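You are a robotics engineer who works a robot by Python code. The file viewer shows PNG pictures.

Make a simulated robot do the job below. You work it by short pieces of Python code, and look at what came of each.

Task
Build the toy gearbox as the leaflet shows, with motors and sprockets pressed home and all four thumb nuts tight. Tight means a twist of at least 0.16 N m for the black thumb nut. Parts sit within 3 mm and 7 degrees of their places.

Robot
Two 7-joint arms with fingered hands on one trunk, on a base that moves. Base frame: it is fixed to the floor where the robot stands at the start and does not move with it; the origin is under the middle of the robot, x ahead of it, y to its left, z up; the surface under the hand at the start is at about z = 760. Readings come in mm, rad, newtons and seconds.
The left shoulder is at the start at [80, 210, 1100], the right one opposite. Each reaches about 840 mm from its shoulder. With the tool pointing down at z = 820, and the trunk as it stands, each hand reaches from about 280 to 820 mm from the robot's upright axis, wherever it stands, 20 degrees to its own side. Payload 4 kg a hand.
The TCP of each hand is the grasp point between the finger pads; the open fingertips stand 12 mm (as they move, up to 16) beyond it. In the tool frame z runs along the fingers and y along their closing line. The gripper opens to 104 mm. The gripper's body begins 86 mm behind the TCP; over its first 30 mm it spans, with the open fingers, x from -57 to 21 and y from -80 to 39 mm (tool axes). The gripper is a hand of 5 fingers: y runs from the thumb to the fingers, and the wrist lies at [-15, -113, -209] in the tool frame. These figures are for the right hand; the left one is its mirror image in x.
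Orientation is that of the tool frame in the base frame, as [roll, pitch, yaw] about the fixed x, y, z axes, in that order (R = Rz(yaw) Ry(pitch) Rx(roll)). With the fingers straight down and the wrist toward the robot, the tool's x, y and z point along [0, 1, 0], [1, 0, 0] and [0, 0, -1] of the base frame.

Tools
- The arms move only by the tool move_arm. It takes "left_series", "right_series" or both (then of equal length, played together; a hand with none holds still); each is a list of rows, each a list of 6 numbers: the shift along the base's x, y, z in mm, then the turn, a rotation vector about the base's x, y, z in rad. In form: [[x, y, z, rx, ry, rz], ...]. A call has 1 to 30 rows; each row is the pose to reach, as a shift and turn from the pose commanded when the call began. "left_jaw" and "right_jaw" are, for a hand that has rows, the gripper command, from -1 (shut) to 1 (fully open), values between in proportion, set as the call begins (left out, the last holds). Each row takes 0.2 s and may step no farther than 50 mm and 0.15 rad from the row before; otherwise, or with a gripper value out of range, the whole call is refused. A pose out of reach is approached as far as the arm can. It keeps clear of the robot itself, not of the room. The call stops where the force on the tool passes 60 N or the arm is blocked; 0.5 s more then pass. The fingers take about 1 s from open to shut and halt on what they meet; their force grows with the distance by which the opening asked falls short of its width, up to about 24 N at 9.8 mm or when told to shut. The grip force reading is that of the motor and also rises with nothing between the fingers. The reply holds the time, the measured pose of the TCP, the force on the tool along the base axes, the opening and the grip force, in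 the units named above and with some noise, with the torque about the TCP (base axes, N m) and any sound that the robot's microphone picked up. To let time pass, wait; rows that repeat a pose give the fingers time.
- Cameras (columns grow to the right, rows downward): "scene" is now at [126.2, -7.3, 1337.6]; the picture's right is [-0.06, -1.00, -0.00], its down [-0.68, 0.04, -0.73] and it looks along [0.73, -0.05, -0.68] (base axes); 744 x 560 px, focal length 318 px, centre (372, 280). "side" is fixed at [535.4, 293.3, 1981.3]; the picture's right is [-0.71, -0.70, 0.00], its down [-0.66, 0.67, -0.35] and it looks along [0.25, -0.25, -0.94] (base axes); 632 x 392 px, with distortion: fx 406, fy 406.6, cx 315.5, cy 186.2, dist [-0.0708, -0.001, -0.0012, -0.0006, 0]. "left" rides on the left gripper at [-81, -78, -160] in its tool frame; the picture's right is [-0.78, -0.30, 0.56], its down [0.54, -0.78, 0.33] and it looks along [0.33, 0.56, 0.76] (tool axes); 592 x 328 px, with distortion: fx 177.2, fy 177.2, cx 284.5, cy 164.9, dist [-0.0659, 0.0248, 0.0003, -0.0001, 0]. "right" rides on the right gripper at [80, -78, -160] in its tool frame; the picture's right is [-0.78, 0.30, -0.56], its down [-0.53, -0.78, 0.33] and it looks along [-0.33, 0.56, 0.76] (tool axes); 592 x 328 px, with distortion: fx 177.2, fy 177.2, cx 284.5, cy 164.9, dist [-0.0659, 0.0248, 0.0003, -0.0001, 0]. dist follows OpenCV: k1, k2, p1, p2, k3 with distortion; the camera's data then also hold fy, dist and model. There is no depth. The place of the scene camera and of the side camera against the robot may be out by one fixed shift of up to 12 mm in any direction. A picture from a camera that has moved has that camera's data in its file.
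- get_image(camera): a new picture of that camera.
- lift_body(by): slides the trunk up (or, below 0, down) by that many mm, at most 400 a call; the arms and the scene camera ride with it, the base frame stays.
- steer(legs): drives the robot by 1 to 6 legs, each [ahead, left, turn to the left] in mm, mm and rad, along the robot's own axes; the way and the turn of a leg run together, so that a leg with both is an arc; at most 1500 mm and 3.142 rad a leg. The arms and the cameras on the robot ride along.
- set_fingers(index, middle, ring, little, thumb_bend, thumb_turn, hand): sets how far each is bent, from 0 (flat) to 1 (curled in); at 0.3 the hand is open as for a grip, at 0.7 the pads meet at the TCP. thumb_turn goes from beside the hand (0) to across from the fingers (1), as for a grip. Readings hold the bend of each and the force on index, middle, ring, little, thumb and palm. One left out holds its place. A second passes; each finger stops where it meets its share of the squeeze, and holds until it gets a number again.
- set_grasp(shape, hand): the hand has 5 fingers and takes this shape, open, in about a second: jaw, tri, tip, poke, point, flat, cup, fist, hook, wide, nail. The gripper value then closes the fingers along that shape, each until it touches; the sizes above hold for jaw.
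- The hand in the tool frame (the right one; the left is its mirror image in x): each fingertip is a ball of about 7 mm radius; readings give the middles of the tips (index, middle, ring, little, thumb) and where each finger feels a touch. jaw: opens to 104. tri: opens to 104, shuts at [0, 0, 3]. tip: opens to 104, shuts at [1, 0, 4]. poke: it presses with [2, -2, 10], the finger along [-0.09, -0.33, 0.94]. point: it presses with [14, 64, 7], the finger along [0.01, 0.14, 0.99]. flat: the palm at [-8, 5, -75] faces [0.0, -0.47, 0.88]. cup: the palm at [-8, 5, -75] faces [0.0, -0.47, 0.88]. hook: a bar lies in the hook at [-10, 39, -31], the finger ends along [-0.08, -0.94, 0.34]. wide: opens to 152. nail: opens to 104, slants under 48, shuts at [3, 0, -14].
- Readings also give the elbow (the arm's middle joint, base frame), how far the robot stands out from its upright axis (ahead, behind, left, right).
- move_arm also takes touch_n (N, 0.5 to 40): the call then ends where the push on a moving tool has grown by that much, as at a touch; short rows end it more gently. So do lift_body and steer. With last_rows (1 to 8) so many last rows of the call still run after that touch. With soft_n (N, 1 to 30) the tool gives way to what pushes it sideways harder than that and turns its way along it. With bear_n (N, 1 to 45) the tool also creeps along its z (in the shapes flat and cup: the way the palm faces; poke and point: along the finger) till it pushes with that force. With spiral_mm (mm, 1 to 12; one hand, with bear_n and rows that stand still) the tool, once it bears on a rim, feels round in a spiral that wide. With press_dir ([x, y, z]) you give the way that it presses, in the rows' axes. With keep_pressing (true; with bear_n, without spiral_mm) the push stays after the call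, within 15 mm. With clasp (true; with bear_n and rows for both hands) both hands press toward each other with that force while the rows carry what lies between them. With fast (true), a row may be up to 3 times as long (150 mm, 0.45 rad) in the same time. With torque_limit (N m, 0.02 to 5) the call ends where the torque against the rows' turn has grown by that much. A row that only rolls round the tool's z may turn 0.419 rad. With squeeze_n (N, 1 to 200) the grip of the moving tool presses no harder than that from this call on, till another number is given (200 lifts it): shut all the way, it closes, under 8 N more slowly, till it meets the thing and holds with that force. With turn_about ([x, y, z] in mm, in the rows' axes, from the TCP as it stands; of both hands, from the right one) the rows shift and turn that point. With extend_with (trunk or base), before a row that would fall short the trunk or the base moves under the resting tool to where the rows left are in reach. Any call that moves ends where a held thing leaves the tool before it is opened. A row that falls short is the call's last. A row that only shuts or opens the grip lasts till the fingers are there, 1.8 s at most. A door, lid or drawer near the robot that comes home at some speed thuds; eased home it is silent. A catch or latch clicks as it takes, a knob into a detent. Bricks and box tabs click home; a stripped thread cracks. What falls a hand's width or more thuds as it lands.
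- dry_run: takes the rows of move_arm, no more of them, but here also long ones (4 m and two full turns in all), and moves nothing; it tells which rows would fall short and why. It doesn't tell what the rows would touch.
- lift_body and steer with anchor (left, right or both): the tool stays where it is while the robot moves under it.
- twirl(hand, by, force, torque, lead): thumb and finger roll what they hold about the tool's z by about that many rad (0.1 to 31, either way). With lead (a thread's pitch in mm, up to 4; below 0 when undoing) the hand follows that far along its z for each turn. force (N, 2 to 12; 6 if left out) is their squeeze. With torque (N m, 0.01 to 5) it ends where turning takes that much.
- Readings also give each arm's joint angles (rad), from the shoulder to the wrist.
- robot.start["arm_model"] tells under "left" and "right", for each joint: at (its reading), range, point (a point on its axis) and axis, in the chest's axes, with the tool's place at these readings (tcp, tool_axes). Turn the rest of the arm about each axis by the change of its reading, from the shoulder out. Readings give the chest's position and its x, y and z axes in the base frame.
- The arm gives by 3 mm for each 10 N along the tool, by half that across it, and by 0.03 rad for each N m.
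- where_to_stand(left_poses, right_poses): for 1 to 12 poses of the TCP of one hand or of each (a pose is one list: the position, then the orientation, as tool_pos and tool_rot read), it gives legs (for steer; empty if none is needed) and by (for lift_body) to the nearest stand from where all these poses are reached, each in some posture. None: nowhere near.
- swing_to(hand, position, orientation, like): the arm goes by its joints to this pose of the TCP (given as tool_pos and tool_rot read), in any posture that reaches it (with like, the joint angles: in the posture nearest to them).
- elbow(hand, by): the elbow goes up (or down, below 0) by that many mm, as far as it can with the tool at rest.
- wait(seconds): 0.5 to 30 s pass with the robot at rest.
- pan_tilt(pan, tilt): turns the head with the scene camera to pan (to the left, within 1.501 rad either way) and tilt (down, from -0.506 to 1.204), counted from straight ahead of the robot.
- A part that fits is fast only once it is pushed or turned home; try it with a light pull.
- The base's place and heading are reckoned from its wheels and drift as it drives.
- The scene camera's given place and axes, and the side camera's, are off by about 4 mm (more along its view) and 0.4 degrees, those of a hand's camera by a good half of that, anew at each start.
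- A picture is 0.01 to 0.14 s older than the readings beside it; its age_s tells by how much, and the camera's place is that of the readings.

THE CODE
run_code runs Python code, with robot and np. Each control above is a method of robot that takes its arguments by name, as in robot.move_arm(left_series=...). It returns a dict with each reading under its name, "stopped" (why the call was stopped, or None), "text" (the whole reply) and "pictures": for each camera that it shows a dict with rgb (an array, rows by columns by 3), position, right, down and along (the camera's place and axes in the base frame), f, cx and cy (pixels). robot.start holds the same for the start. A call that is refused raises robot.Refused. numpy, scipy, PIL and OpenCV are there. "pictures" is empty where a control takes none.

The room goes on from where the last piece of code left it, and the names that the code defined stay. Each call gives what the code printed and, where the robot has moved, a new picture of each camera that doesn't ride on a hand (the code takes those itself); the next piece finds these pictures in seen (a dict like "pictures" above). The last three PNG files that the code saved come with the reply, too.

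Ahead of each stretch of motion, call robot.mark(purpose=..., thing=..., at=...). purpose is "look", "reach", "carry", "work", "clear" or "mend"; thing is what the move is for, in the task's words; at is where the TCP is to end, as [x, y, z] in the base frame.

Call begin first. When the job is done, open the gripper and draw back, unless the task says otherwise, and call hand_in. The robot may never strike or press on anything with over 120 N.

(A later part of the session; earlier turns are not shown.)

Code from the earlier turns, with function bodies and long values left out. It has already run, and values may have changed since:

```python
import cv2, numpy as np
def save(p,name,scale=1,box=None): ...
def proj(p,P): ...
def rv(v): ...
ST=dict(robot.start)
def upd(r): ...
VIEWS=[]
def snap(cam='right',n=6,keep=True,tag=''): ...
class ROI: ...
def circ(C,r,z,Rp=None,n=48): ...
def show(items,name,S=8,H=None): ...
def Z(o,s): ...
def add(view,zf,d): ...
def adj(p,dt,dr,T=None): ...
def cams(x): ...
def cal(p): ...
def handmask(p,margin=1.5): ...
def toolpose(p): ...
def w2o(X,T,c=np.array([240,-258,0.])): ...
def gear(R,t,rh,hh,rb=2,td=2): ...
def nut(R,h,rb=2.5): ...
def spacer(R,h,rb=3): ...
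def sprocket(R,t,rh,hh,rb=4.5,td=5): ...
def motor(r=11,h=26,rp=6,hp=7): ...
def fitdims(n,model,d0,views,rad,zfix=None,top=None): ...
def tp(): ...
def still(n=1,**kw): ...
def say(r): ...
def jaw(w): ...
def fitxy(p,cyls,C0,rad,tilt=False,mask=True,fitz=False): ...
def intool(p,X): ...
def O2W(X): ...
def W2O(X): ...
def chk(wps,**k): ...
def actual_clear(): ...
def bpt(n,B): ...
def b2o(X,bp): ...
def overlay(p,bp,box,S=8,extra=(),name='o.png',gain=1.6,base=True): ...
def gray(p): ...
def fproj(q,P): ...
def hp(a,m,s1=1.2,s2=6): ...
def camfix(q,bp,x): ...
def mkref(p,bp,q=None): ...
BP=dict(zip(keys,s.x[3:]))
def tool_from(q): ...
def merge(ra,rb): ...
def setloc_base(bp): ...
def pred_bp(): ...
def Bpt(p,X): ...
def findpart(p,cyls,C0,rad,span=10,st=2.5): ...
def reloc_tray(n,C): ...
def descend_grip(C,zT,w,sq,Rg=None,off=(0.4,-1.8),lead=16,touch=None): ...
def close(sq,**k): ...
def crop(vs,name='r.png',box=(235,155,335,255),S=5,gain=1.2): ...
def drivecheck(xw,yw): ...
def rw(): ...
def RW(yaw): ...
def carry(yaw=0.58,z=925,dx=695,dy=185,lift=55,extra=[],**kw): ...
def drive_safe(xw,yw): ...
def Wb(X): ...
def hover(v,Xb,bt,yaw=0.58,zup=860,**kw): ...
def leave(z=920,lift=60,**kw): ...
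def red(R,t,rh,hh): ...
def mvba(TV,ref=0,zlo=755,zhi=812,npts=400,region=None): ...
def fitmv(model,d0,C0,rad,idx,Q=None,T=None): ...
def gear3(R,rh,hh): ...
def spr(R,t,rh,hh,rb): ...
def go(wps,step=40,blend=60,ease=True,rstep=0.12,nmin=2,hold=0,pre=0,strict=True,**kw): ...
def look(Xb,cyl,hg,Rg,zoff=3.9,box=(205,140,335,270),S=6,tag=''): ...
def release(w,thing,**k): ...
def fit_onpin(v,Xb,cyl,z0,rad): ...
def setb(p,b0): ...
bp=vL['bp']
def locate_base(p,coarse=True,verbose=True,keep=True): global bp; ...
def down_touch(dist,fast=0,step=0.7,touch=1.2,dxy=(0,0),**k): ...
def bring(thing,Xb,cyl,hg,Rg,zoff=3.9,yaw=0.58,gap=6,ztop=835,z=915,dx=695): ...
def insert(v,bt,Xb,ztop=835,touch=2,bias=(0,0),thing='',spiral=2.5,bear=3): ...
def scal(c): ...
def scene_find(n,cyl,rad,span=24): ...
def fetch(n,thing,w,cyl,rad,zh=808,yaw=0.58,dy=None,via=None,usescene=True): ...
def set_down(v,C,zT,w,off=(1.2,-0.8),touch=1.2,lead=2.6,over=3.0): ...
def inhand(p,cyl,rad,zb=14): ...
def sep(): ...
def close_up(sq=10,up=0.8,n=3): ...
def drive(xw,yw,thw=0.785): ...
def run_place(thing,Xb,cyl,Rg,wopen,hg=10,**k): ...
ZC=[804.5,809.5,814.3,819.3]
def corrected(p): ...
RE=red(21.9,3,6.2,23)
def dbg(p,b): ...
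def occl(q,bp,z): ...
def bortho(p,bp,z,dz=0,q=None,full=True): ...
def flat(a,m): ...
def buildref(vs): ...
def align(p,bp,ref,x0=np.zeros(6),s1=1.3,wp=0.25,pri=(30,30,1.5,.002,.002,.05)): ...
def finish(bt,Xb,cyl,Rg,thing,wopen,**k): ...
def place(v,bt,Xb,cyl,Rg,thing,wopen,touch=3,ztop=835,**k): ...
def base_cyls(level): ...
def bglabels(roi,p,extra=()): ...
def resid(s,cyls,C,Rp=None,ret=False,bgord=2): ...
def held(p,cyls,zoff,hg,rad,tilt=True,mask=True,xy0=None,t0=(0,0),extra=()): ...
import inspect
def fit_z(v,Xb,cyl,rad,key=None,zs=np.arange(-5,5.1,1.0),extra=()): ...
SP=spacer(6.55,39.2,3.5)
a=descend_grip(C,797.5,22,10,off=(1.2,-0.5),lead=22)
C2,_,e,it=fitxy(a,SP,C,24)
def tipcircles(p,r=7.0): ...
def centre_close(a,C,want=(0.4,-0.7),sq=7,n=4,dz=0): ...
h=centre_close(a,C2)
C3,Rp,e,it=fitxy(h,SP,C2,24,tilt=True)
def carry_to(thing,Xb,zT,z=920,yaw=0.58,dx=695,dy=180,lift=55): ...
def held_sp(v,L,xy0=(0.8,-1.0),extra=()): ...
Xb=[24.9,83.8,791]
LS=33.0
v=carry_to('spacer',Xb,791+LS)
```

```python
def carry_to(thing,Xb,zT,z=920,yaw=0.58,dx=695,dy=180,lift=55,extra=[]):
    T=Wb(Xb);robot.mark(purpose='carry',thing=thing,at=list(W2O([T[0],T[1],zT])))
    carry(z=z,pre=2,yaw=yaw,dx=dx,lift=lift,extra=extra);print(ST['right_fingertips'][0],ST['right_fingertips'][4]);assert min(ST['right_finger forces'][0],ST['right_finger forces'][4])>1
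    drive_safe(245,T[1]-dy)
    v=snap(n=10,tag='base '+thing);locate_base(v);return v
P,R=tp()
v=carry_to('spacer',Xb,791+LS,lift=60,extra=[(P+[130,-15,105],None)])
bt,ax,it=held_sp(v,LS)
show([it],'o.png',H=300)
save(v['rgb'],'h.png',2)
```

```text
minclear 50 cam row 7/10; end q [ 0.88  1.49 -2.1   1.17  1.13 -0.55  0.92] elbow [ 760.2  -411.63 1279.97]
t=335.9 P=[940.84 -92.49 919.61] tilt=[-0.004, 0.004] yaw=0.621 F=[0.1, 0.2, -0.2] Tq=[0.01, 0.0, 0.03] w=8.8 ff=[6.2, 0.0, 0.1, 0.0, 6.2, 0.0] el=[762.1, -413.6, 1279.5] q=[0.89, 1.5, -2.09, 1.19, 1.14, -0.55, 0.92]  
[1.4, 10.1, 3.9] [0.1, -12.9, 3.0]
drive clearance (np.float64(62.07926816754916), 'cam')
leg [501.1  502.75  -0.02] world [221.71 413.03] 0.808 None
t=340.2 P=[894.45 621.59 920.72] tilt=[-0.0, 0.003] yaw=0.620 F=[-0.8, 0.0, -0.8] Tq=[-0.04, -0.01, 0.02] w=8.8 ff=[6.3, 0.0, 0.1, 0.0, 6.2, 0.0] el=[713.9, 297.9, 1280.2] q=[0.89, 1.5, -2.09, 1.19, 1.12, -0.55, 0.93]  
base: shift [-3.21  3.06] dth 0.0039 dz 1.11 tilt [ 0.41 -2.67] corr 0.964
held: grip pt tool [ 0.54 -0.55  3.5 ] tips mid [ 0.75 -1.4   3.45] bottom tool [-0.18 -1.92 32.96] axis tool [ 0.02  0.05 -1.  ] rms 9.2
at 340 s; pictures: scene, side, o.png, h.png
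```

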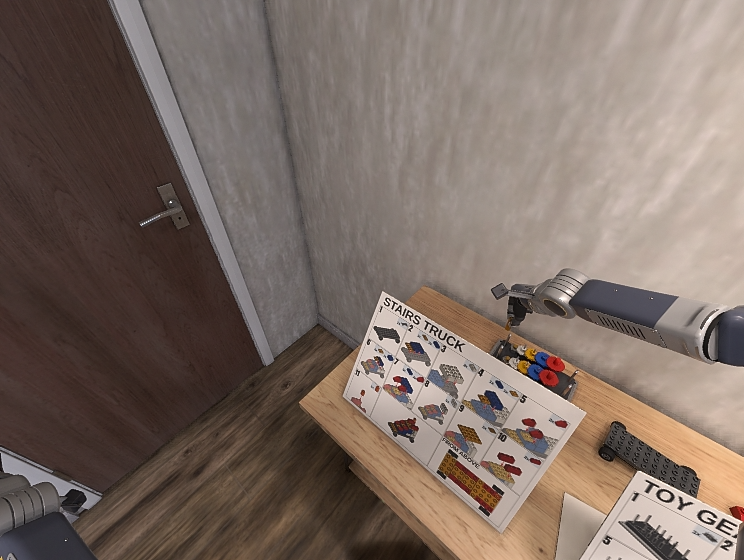

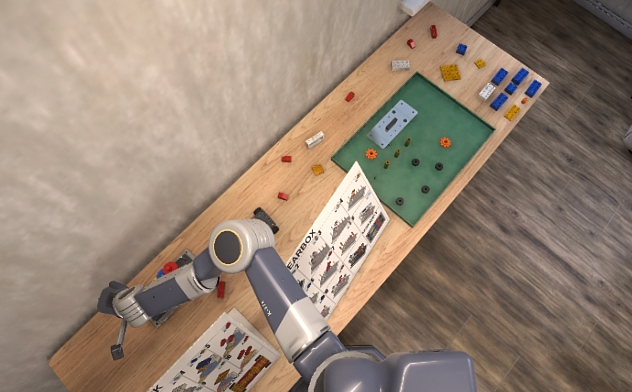

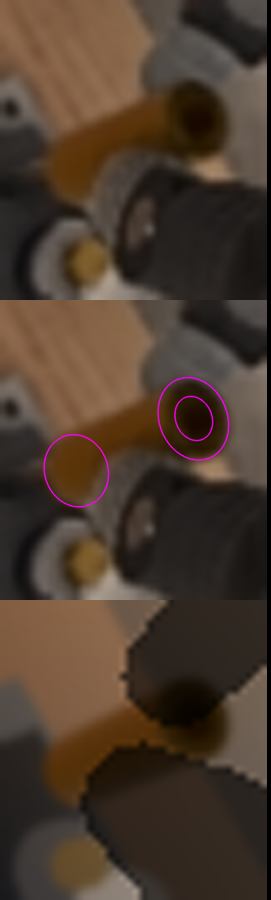

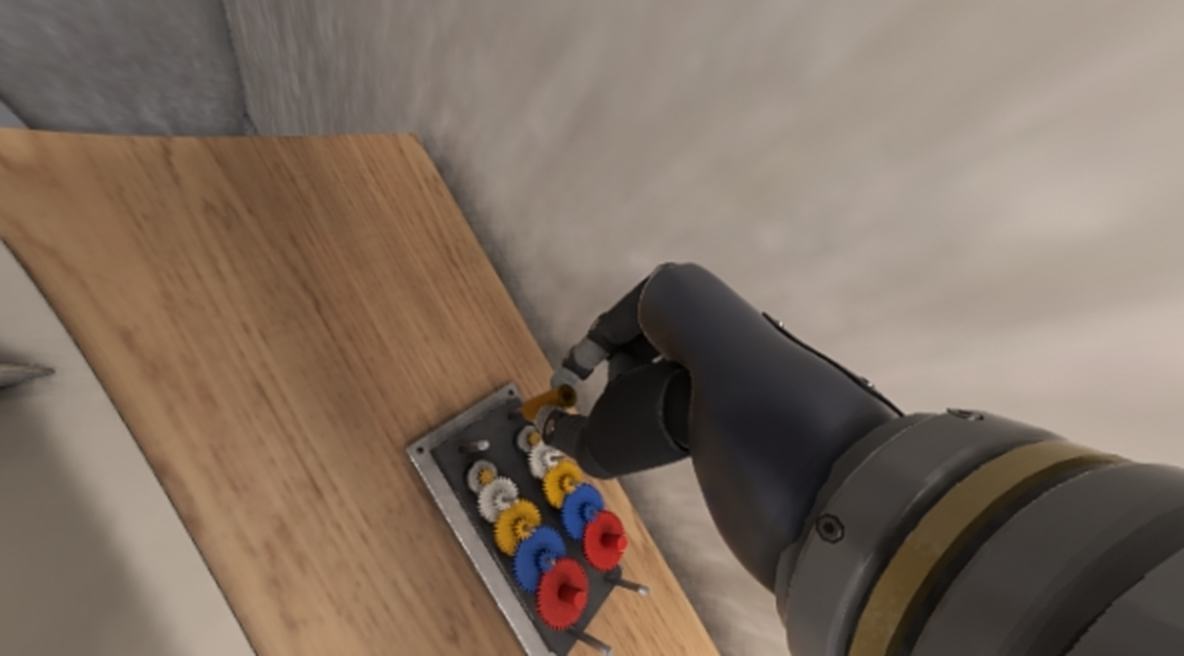

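```python
Ph,Rh_=toolpose(h);bt0=intool(h,C3);ax0=Rh_.T@Rp[:,2]
def spc(p,b,ax,col=(255,0,255)):
    P,R=toolpose(p);a_=R@ax;a_/=np.linalg.norm(a_);Rp_=rv(np.cross([0,0,1.],a_));return [(circ(P+R@b,6.55,z,Rp_),col) for z in (0,39.2)]
ims=[overlay(p,bp,(250,180,305,225),9,spc(p,bt0,ax0),name=None,gain=1.5,base=False) for p in (h,v)]
ims0=[overlay(p,bp,(250,180,305,225),9,[],name=None,gain=1.5,base=False) for p in (h,v)]
save(np.vstack([np.hstack(ims0),np.hstack(ims)]),'o.png')
BV=[p for p in VIEWS if p.get('cam')=='right' and 'bp' in p]
print(len(BV),[(i,p['tag']) for i,p in enumerate(BV)])
print(BP); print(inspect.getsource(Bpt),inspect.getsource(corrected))
```

```text
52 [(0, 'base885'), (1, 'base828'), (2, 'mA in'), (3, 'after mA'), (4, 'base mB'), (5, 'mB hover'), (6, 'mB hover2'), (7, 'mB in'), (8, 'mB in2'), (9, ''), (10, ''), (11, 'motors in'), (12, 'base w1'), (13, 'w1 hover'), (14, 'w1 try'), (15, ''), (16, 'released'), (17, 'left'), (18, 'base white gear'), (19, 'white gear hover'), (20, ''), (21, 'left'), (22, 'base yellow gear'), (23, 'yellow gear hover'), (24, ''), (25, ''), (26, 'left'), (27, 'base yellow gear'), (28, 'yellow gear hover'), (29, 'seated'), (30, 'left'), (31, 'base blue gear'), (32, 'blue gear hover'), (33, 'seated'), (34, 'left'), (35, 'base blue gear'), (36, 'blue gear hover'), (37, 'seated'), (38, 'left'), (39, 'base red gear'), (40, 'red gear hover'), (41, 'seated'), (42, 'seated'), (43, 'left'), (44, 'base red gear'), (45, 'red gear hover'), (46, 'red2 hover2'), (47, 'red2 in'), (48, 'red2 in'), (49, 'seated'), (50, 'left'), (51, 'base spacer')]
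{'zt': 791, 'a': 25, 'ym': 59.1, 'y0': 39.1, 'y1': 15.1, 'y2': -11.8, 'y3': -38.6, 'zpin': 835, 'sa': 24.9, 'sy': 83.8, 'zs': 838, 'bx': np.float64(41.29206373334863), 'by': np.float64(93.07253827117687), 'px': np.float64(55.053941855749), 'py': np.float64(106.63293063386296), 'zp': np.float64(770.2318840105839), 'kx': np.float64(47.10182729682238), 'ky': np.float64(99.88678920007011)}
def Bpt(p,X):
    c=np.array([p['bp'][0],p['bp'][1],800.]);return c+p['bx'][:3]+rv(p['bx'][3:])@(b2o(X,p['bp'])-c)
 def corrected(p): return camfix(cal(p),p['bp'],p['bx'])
at 340 s; pictures: o.png
```

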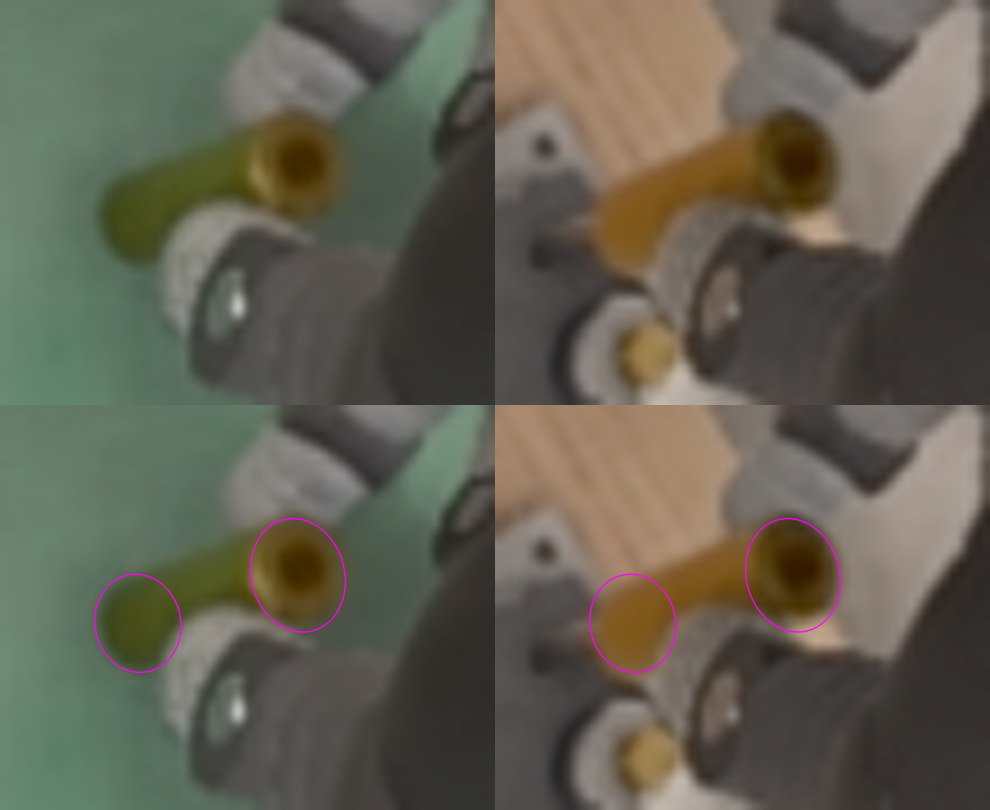

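```python
def studcrop(p,sx,sy,S=9,zs=838,half=22,ov=True,r=3):
    q=cal(p);uv=proj(q,Bpt(p,[sx*24.9,sy*83.8,820]))[0].round().astype(int);u0,v0=uv[0]-half,uv[1]-half
    if u0<0 or v0<0 or u0+2*half>592 or v0+2*half>328: return None
    ex=[(circ(Bpt(p,[sx*24.9,sy*83.8,z]),r,0),(0,255,0)) for z in (791,zs)] if ov else []
    return overlay(p,bp,(u0,v0,u0+2*half,v0+2*half),S,ex,name=None,gain=1.4,base=False)
rows=[]
for (sx,sy),ids in {(1,1):(1,13,14,23,40,50),(-1,1):(1,5,13,19,45,51),(1,-1):(0,4,12,17,27,51),(-1,-1):(0,13,23,32,40,51)}.items():
    ims=[studcrop(BV[i],sx,sy,S=5,half=24) for i in ids];rows.append(np.hstack([im if im is not None else np.zeros((240,240,3),np.uint8) for im in ims]))
save(np.vstack(rows),'o.png')
```

```text
at 340 s; pictures: o.png
```

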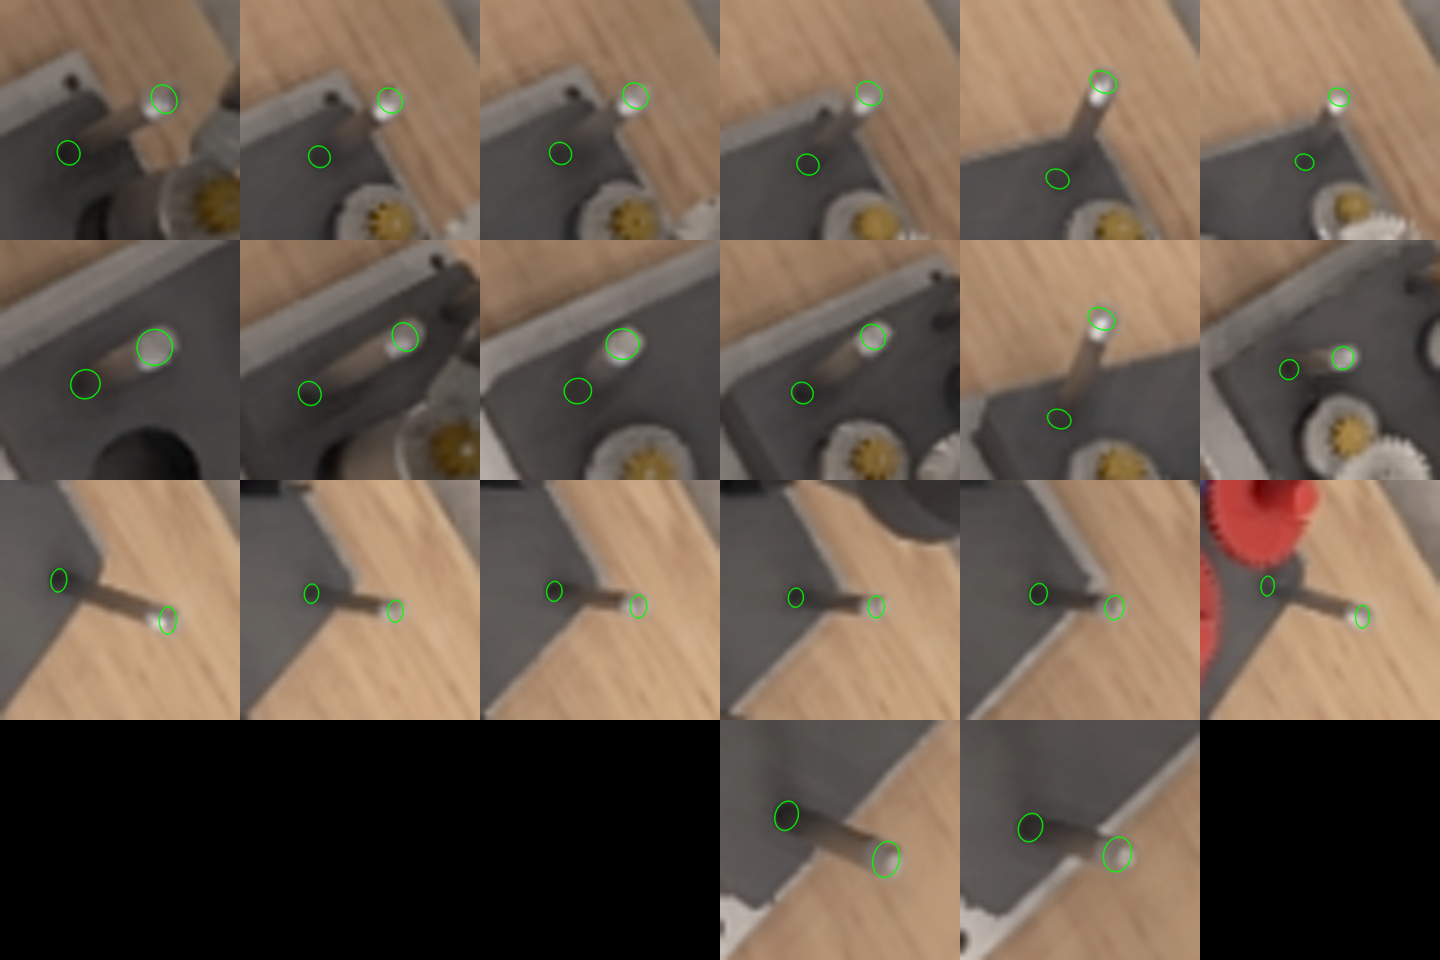

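```python
def level(ax,yaw):
    R0=RW(yaw);a=R0@ax;a/=np.linalg.norm(a);w=np.cross(a,[0,0,1.]);s=np.linalg.norm(w)
    return (rv(w/s*np.arcsin(s)) if s>1e-9 else np.eye(3))@R0
def hover2(v,Xb,bt,ax,yaw=0.58,zup=860,**kw):
    Rh=level(ax,yaw);T=Bpt(v,Xb)-Rh@bt;wps=[(T,Rh)]
    if zup-Xb[2]>8: wps=[(T+[0,0,zup-Xb[2]],Rh)]+wps
    s=chk(wps,blend=15,step=28);print(s);assert float(s.split()[1])>15
    r=say(go(wps,blend=15,step=28,**kw));print(actual_clear());return r
def stud_cyls(skip=()):
    return [(24.9*sx,83.8*sy,3,791,838.5,[],200) for sx in(1,-1) for sy in(1,-1)]+[(24.9*sx,83.8*sy,6.55,791,830.2,[],210) for (sx,sy) in SPL]
SPL=set()
def look_sp(Xb,L,tag=''):
    v=snap(n=12,tag=tag);locate_base(v,False)
    bt,ax,it=held_sp(v,L,extra=stud_cyls());P,R=toolpose(v);Cb=P+R@bt;print('target - part',Bpt(v,Xb)-Cb,'axis world',R@ax)
    ex=spc(v,bt,ax)+[(circ(Bpt(v,[Xb[0],Xb[1],z]),3,0),(0,255,0)) for z in (791,838)]
    save(np.hstack([overlay(v,bp,(235,180,305,245),9,e_,name=None,gain=1.5,base=False) for e_ in ([],ex)]),'o.png');return v,bt,ax
bt=np.array([0.0,-1.8,33.0]);ax=np.array([0.015,0.04,-1.0])
hover2(v,[Xb[0],Xb[1],845.5],bt,ax,zup=860)
v,bt,ax=look_sp([Xb[0],Xb[1],838.5],LS,'sp hover')
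```

```text
minclear 87 cam row 0/4; end q [ 0.86  1.38 -2.11  0.97  1.19 -0.41  0.78] elbow [ 709.45  309.57 1244.16]
t=341.3 P=[925.92 616.14 880.72] tilt=[0.027, 0.033] yaw=0.621 F=[0.5, -0.4, -0.6] Tq=[-0.05, -0.01, 0.0] w=8.8 ff=[6.4, 0.1, 0.0, 0.1, 6.3, 0.0] el=[712.9, 304.0, 1243.8] q=[0.87, 1.38, -2.1, 1.0, 1.14, -0.43, 0.82]  
{'up': 167, 'fore': 99, 'wr': 90, 'hand': 110, 'cam': 94}
base: shift [1.5  0.99] dth 0.0021 dz 1.72 tilt [ 0.17 -2.78] corr 0.959
held: grip pt tool [ 0.05 -0.65  3.51] tips mid [ 0.75 -1.4   3.45] bottom tool [-0.91 -0.94 32.99] axis tool [ 0.03  0.01 -1.  ] rms 6.6
target - part [-0.34  0.54 -7.42] axis world [-0.04 -0.    1.  ]
at 341 s; pictures: scene, side, o.png
```

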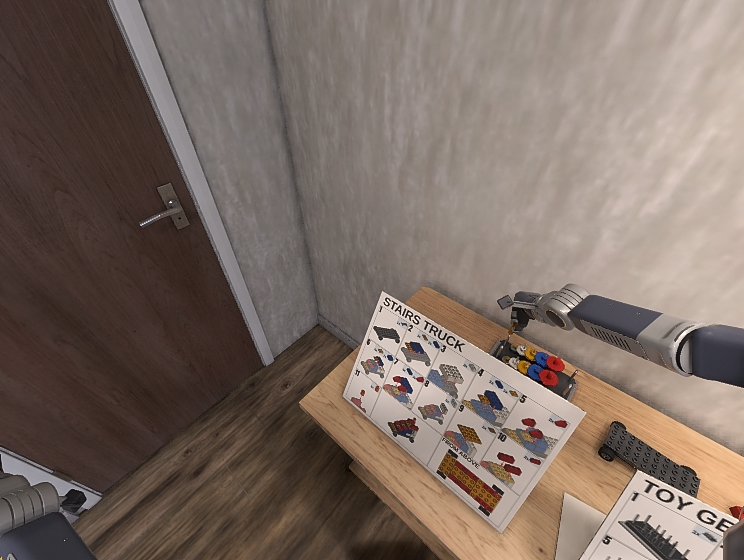

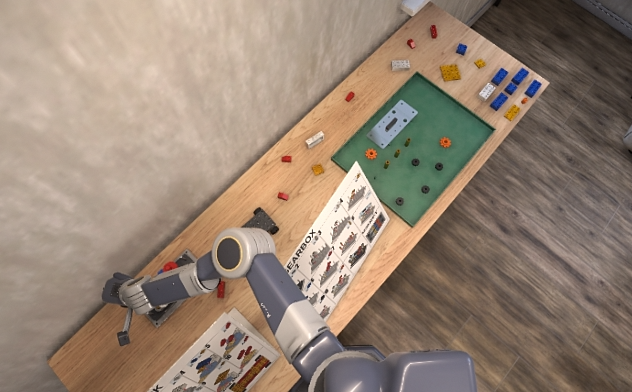

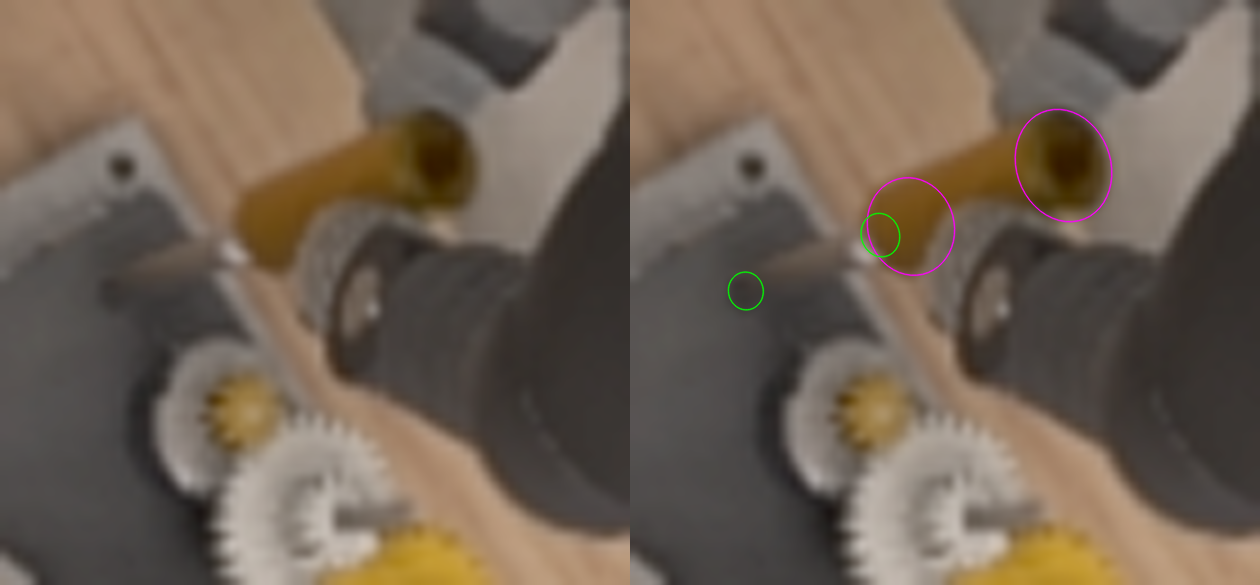

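```python
e=insert(v,bt,Xb,ztop=838.5,thing='spacer',touch=2.5,spiral=0);print(e)
v2,bt2,ax2=look_sp(Xb,LS,'sp in')
```

```text
t=347.2 P=[926.99 615.76 821.19] tilt=[0.028, 0.032] yaw=0.618 F=[0.8, 0.9, 0.2] Tq=[-0.01, -0.03, 0.0] w=7.1 ff=[7.4, 0.1, 0.1, 0.0, 5.8, 0.1] el=[702.1, 323.4, 1204.7] q=[0.8, 1.25, -2.13, 0.82, 1.12, -0.33, 0.8] STOP:stopped in row 25 (right hand): the force on the tool changed by as much as was asked; the commanded pose now lies on the row's line, as far along as the tool got stopped in row 25 (right hand): the force on the tool changed by as much as was asked; the commanded pose now lies on the row's line, as far along as the tool got
depth below tip 52.1 of 47.5
4.607678095844221
base: shift [ 0.29 -0.41] dth -0.002 dz -0.32 tilt [-0.55 -2.04] corr 0.959
held: grip pt tool [ 0.12 -3.71  3.38] tips mid [ 1.35 -0.5   3.4 ] bottom tool [-0.87  0.05 32.62] axis tool [ 0.03 -0.13 -0.99] rms 8.8
target - part [-1.65 -0.07  2.07] axis world [-0.15 -0.08  0.99]
at 347 s; pictures: scene, side, o.png
```

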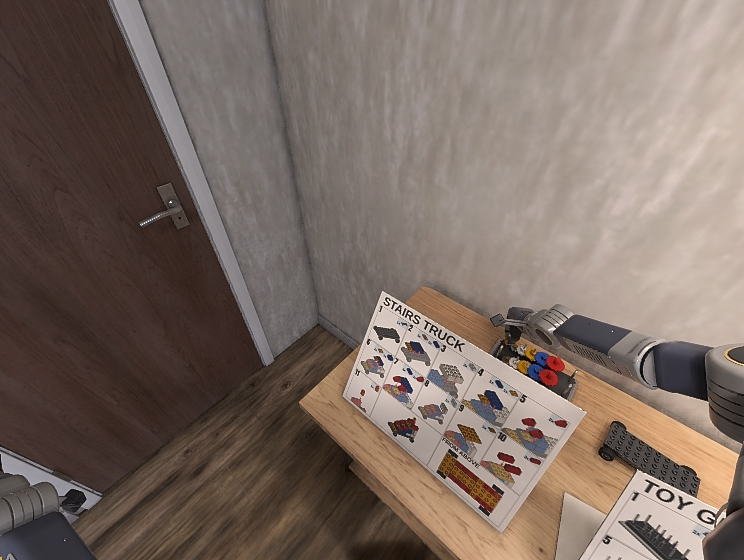

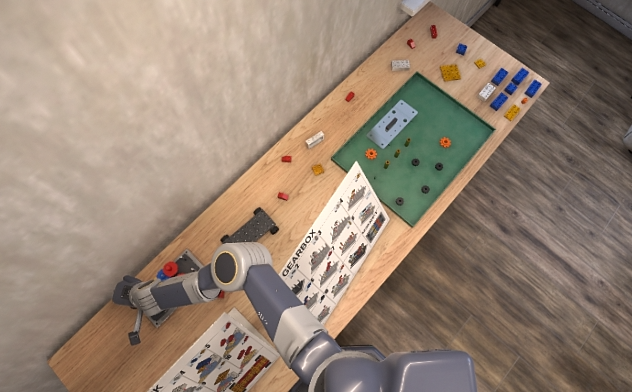

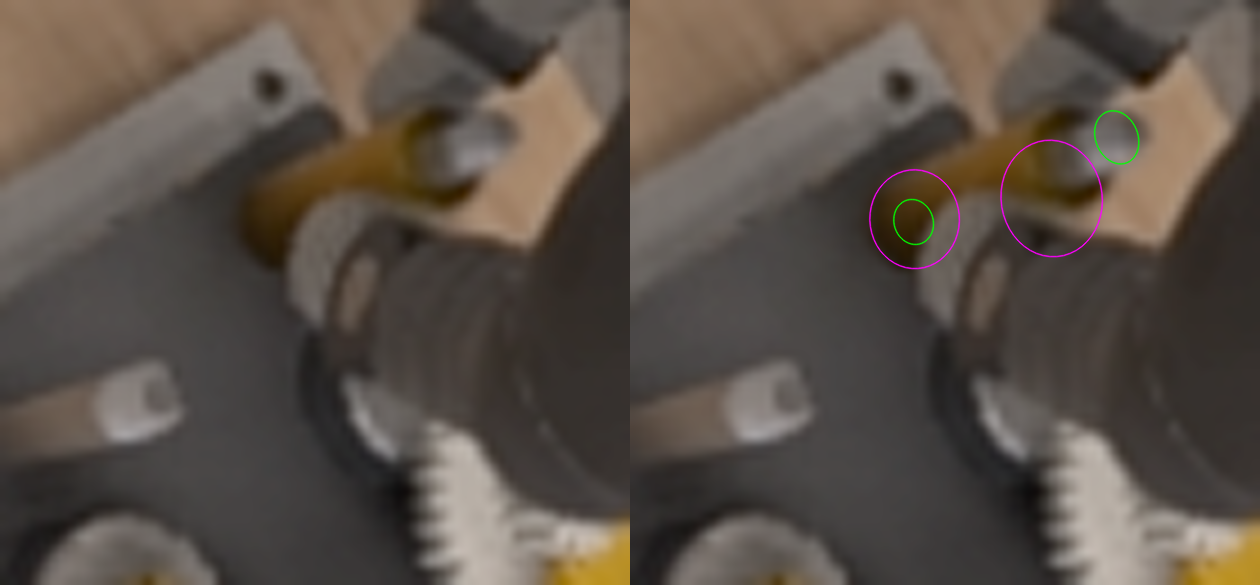

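```python
vr,vL=release(26,'spacer',lift=55);SPL.add((1,1))
def check_sp(vL,S=5):
    ex=[]
    for (sx,sy) in SPL:
        X=Bpt(vL,[24.9*sx,83.8*sy,791]);ex+=[(circ(X,6.55,0),(255,0,255)),(circ(X,6.55,39.2),(255,0,255))]
    uv=proj(cal(vL),Bpt(vL,[0,0,805]))[0].astype(int);u0=max(0,uv[0]-80);v0=min(max(0,uv[1]-85),328-170)
    overlay(vL,vL['bp'],(u0,v0,u0+160,v0+170),S,ex,gain=1.3,base=False)
check_sp(vL)
```

```text
t=348.7 P=[926.47 615.86 820.91] tilt=[0.028, 0.032] yaw=0.618 F=[-0.1, -0.5, -0.1] Tq=[-0.02, 0.02, -0.01] w=27.5 ff=[0.0, 0.0, 0.0, 0.1, 0.0, 0.0] el=[702.1, 323.4, 1204.7] q=[0.8, 1.25, -2.13, 0.83, 1.12, -0.33, 0.8]  
t=350.3 P=[895.07 623.26 920.73] tilt=[-0.0, 0.003] yaw=0.622 F=[0.0, -0.5, 0.1] Tq=[-0.03, -0.04, 0.01] w=27.5 ff=[0.1, 0.0, 0.0, 0.0, 0.1, 0.1] el=[710.6, 298.0, 1272.7] q=[0.9, 1.49, -2.07, 1.18, 1.12, -0.57, 0.91]  
{'up': 197, 'fore': 111, 'wr': 94, 'hand': 112, 'cam': 83}
base: shift [-1.82  0.26] dth -0.0004 dz 0.97 tilt [-0.9  -2.38] corr 0.96
at 350 s; pictures: scene, side, o.png
```

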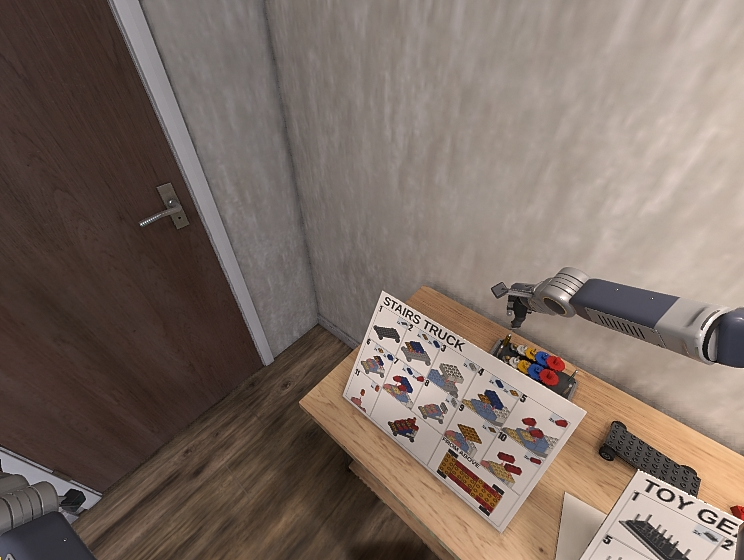

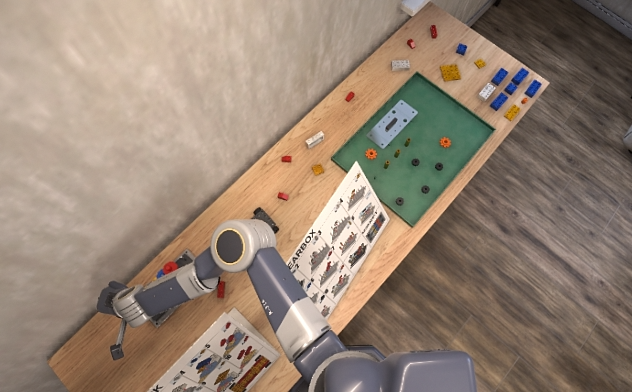

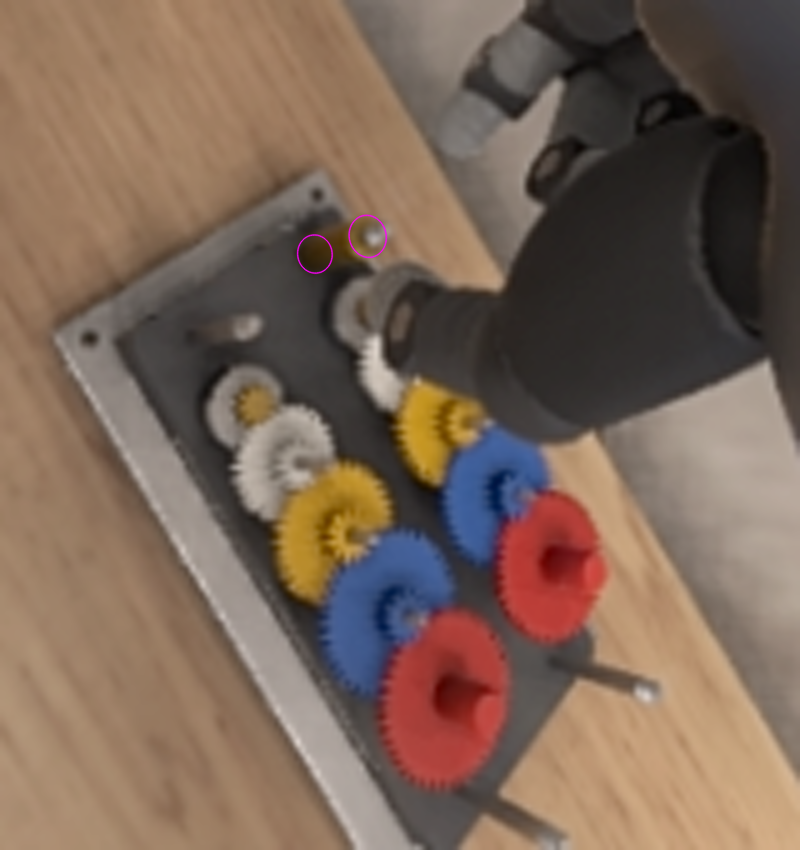

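```python
its=[fit_z(vL,[25*s,BP['y3'],ZC[3]],RE,26,(s,3),extra=stud_cyls()) for s in (1,-1)]
def get_sp(n,yaw=0.58):
    v,C,it=fetch(n,'spacer',22,SP,24,zh=834,yaw=yaw)
    a=descend_grip(C,797.5,22,10,off=(0.4,-0.7),lead=22)
    C2,_,e,it2=fitxy(a,SP,C,24);print('in tool',intool(a,C2),e)
    show([it,it2],'o.png',H=250);return a,C2
a,C2=get_sp('s2',0.5)
```

```text
(1, 3) z 820.7 6.8 [14.2 12.6 11.1  9.6  8.   7.1  6.8  7.2  8.2  9.5 10.8]
(-1, 3) z 821.8130089088535 11.3 [18.7 17.5 16.1 14.8 13.6 12.5 11.7 11.4 11.6 12.1 12.9]
drive clearance (np.float64(61.42292628460412), 'cam')
leg [-540.6  -545.08   -0.02] world [ 218.41 -366.37] 0.77 None
t=355.0 P=[ 925.06 -178.07  921.37] tilt=[0.001, 0.004] yaw=0.589 F=[0.8, -0.7, 0.4] Tq=[-0.02, 0.02, 0.0] w=27.5 ff=[0.0, 0.1, 0.0, 0.0, 0.0, 0.1] el=[732.8, -497.9, 1275.6] q=[0.9, 1.49, -2.07, 1.18, 1.12, -0.56, 0.91]  
scene: shift [-3.13  4.55] 7.9
minclear 92 cam row 2/8; end q [ 1.03  1.17 -2.2   1.68  0.27 -0.94  1.62] elbow [ 703.99 -533.86 1182.29]
t=357.1 P=[ 734.66 -204.26  833.54] tilt=[0.001, 0.001] yaw=0.538 F=[0.3, -0.7, 0.0] Tq=[0.01, 0.03, 0.0] w=23.2 ff=[0.0, 0.1, 0.1, 0.0, 0.1, 0.0] el=[698.3, -536.7, 1182.4] q=[1.05, 1.17, -2.19, 1.7, 0.26, -0.95, 1.62]  
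hand: [ 734.7  -203.52  763.7 ] vs expected [ 0.28 -0.8 ] 4.5
t=358.4 P=[ 735.01 -202.28  797.05] tilt=[0.0, -0.001] yaw=0.541 F=[-0.2, 0.6, -0.7] Tq=[-0.03, -0.01, 0.02] w=23.2 ff=[0.1, 0.0, 0.0, 0.0, 0.1, 0.0] el=[697.8, -528.3, 1159.2] q=[1.02, 1.09, -2.23, 1.58, 0.18, -0.9, 1.65]  
[-0.3, 18.0, 4.5] [0.9, -18.8, 3.5] part in tool [-0.87 -0.9  33.35]
in tool [-2.18  1.21 33.35] 3.347391244844861
at 358 s; pictures: scene, side, o.png
```

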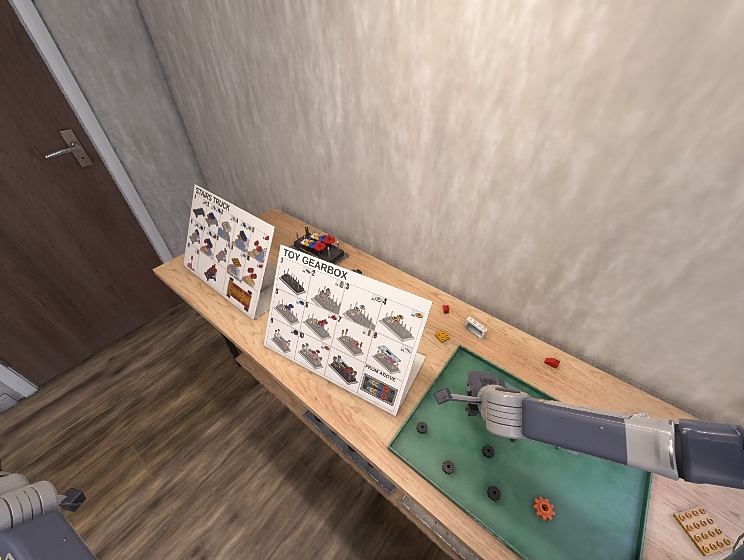

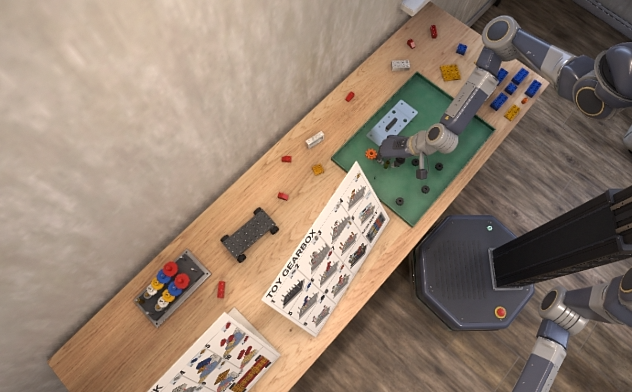

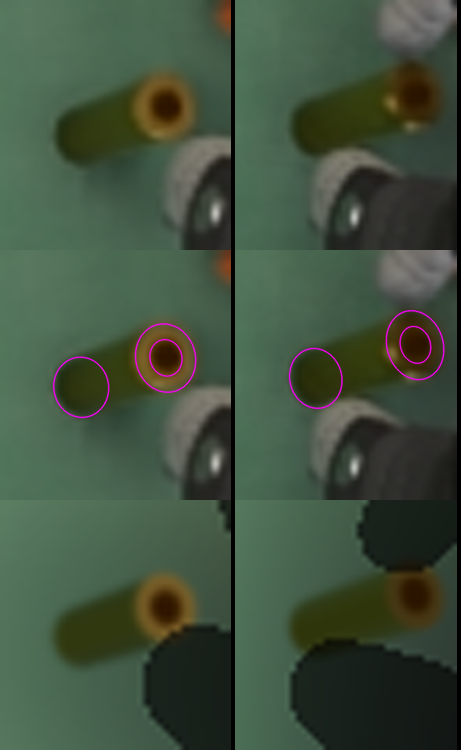

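```python
def centre_close(a,C,want=(0.6,-0.7),sq=7,n=3,dz=0):
    t=intool(a,C);P,R=toolpose(a);d=R@np.array([t[0]-want[0],t[1]-want[1],0]);d[2]=dz
    print('shift',d);row=list(map(float,np.r_[d,0,0,0]))
    if np.linalg.norm(d)>2:
        upd(robot.move_arm(right_series=[row]));row=[0,0,0,0,0,0];n=1
    say(robot.move_arm(right_series=[row]*n,right_jaw=-1,squeeze_n=sq));print(ST['right_fingertips'][0],ST['right_fingertips'][4],'sep',round(sep(),1),ST['right_touch'])
    return snap(n=10,tag='held')
def grip_sp(a,C2):
    h=centre_close(a,C2)
    C3,Rp,e,it=fitxy(h,SP,C2,24,tilt=True);b=intool(h,C3);print('bottom in tool',b,'axis',toolpose(h)[1].T@Rp[:,2],e,'moved',C3-C2)
    overlay(h,bp,(250,165,320,240),8,tipcircles(h)+[(circ(C3,6.55,z,Rp),(255,0,255)) for z in (0,39.2)],gain=1.5,base=False)
    return h,b[2]
h,LS=grip_sp(a,C2)
```

```text
shift [ 3.07 -1.4   0.  ]
t=360.4 P=[ 737.21 -203.37  798.46] tilt=[0.001, -0.0] yaw=0.539 F=[0.3, -0.4, 0.2] Tq=[0.0, -0.03, 0.0] w=11.8 ff=[5.7, 0.0, 0.0, 0.1, 5.9, 0.0] el=[698.3, -531.2, 1158.3] q=[1.03, 1.09, -2.23, 1.58, 0.19, -0.89, 1.65]  
[1.0, 12.3, 5.1] [-0.2, -10.8, 2.5] sep 23.1 [[1.5, 6.6, 3.3], None, None, None, [1.2, -5.0, 3.1]]
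bottom in tool [-0.07 -0.78 34.75] axis [ 0.03  0.06 -1.  ] 2.2545214967562694 moved [-0.57 -0.29  0.  ]
at 360 s; pictures: scene, side, o.png
```

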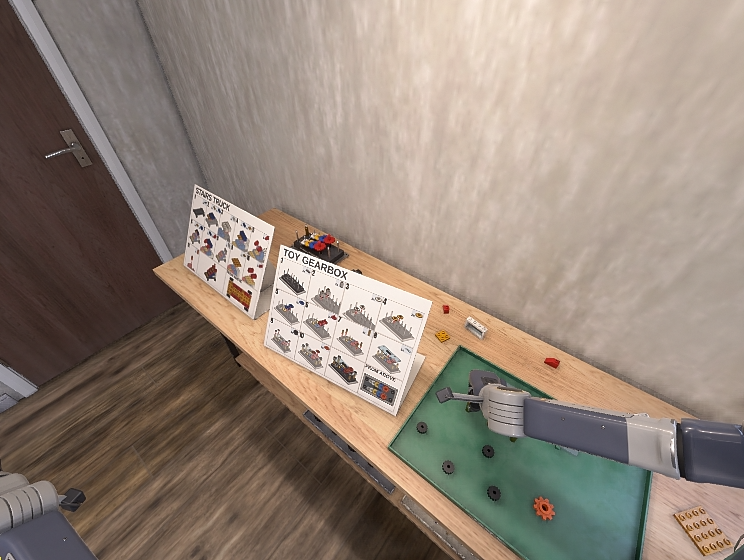

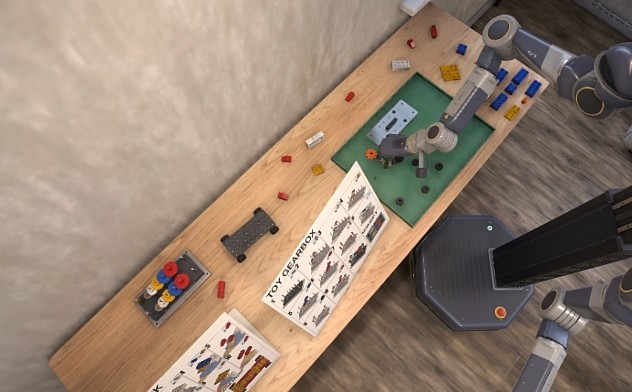

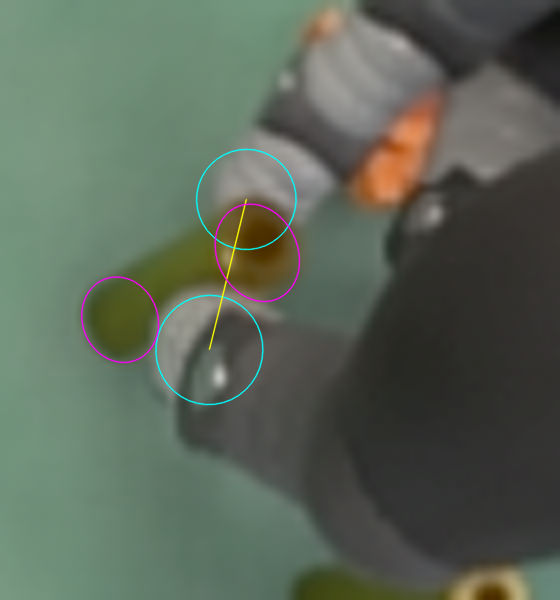

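```python
def Lfrom(h,L):
    b,ax,it=held_sp(h,L);g=b+ax*(b[2]-3.5)/-ax[2];tc=(np.array(ST['right_touch'][0])+np.array(ST['right_touch'][4]))/2
    ray=np.array([-80,78.])/163.5;dL=float((tc[:2]-g[:2])@ray/(ray@ray));print('dL',dL);return L+0.6*np.clip(dL,-2,2)
LS=Lfrom(h,LS);print(LS)
Xb=[-24.9,83.8,791]
P,R=tp()
v=carry_to('spacer',Xb,791+LS,lift=60,dx=685,extra=[(P+[120,5,105],None)])
bt,ax,it=held_sp(v,LS,extra=stud_cyls())
show([it],'h.png',H=200)
hover2(v,[Xb[0],Xb[1],845.5],bt,ax,zup=860)
v,bt,ax=look_sp([Xb[0],Xb[1],838.5],LS,'sp hover')
```

```text
held: grip pt tool [0.84 1.03 3.5 ] tips mid [0.4  0.75 3.8 ] bottom tool [-0.03 -0.83 34.69] axis tool [ 0.03  0.06 -1.  ] rms 3.0
dL -0.7738545745654675
34.28750748539063
minclear 81 cam row 8/9; end q [ 0.83  1.51 -2.11  1.2   1.11 -0.56  0.98] elbow [ 733.91 -479.11 1280.43]
t=363.2 P=[ 904.32 -155.79  920.13] tilt=[-0.001, 0.0] yaw=0.624 F=[-0.8, 0.7, -0.5] Tq=[0.03, 0.0, -0.04] w=13.0 ff=[2.4, 0.0, 0.0, 0.1, 2.3, 0.0] el=[733.6, -481.9, 1282.1] q=[0.84, 1.51, -2.1, 1.22, 1.1, -0.56, 0.98]  
[1.0, 12.5, 3.8] [0.0, -12.0, 2.1]
drive clearance (np.float64(39.881384914238026), 'cam')
leg [558.13 542.98   0.01] world [218.01 401.21] 0.805 None
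t=367.5 P=[860.56 634.05 920.08] tilt=[-0.001, 0.003] yaw=0.657 F=[-0.9, -0.5, -0.5] Tq=[0.0, 0.04, 0.03] w=13.0 ff=[2.5, 0.1, 0.0, 0.0, 2.3, 0.0] el=[702.4, 304.5, 1283.1] q=[0.84, 1.51, -2.1, 1.22, 1.09, -0.56, 0.99]  
base: shift [-7.53  8.45] dth 0.0079 dz -0.5 tilt [ 0.81 -2.74] corr 0.947
held: grip pt tool [1.82 1.56 3.51] tips mid [0.5  0.25 2.95] bottom tool [ 0.58 -1.62 34.1 ] axis tool [ 0.04  0.1  -0.99] rms 10.3
minclear 34 wr row 3/4; end q [ 0.92  1.34 -2.09  1.2   0.69 -0.48  1.24] elbow [ 694.66  279.44 1232.46]
t=368.7 P=[863.86 624.71 879.84] tilt=[0.062, 0.088] yaw=0.626 F=[0.7, -0.8, -0.7] Tq=[0.01, 0.02, -0.02] w=11.7 ff=[2.7, 0.0, 0.0, 0.0, 2.8, 0.0] el=[695.5, 278.9, 1234.1] q=[0.92, 1.36, -2.09, 1.23, 0.68, -0.5, 1.25]  
{'up': 155, 'fore': 49, 'wr': 32, 'hand': 52, 'cam': 36}
base: shift [1.77 0.8 ] dth 0.0021 dz -0.03 tilt [ 2.81 -1.64] corr 0.941
held: grip pt tool [1.59 1.01 3.73] tips mid [0.65 0.   2.85] bottom tool [ 0.52 -1.34 34.41] axis tool [ 0.03  0.08 -1.  ] rms 8.2
target - part [ 1.21 -1.74 -6.87] axis world [-0.02 -0.02  1.  ]
at 369 s; pictures: scene, side, h.png, o.png
```

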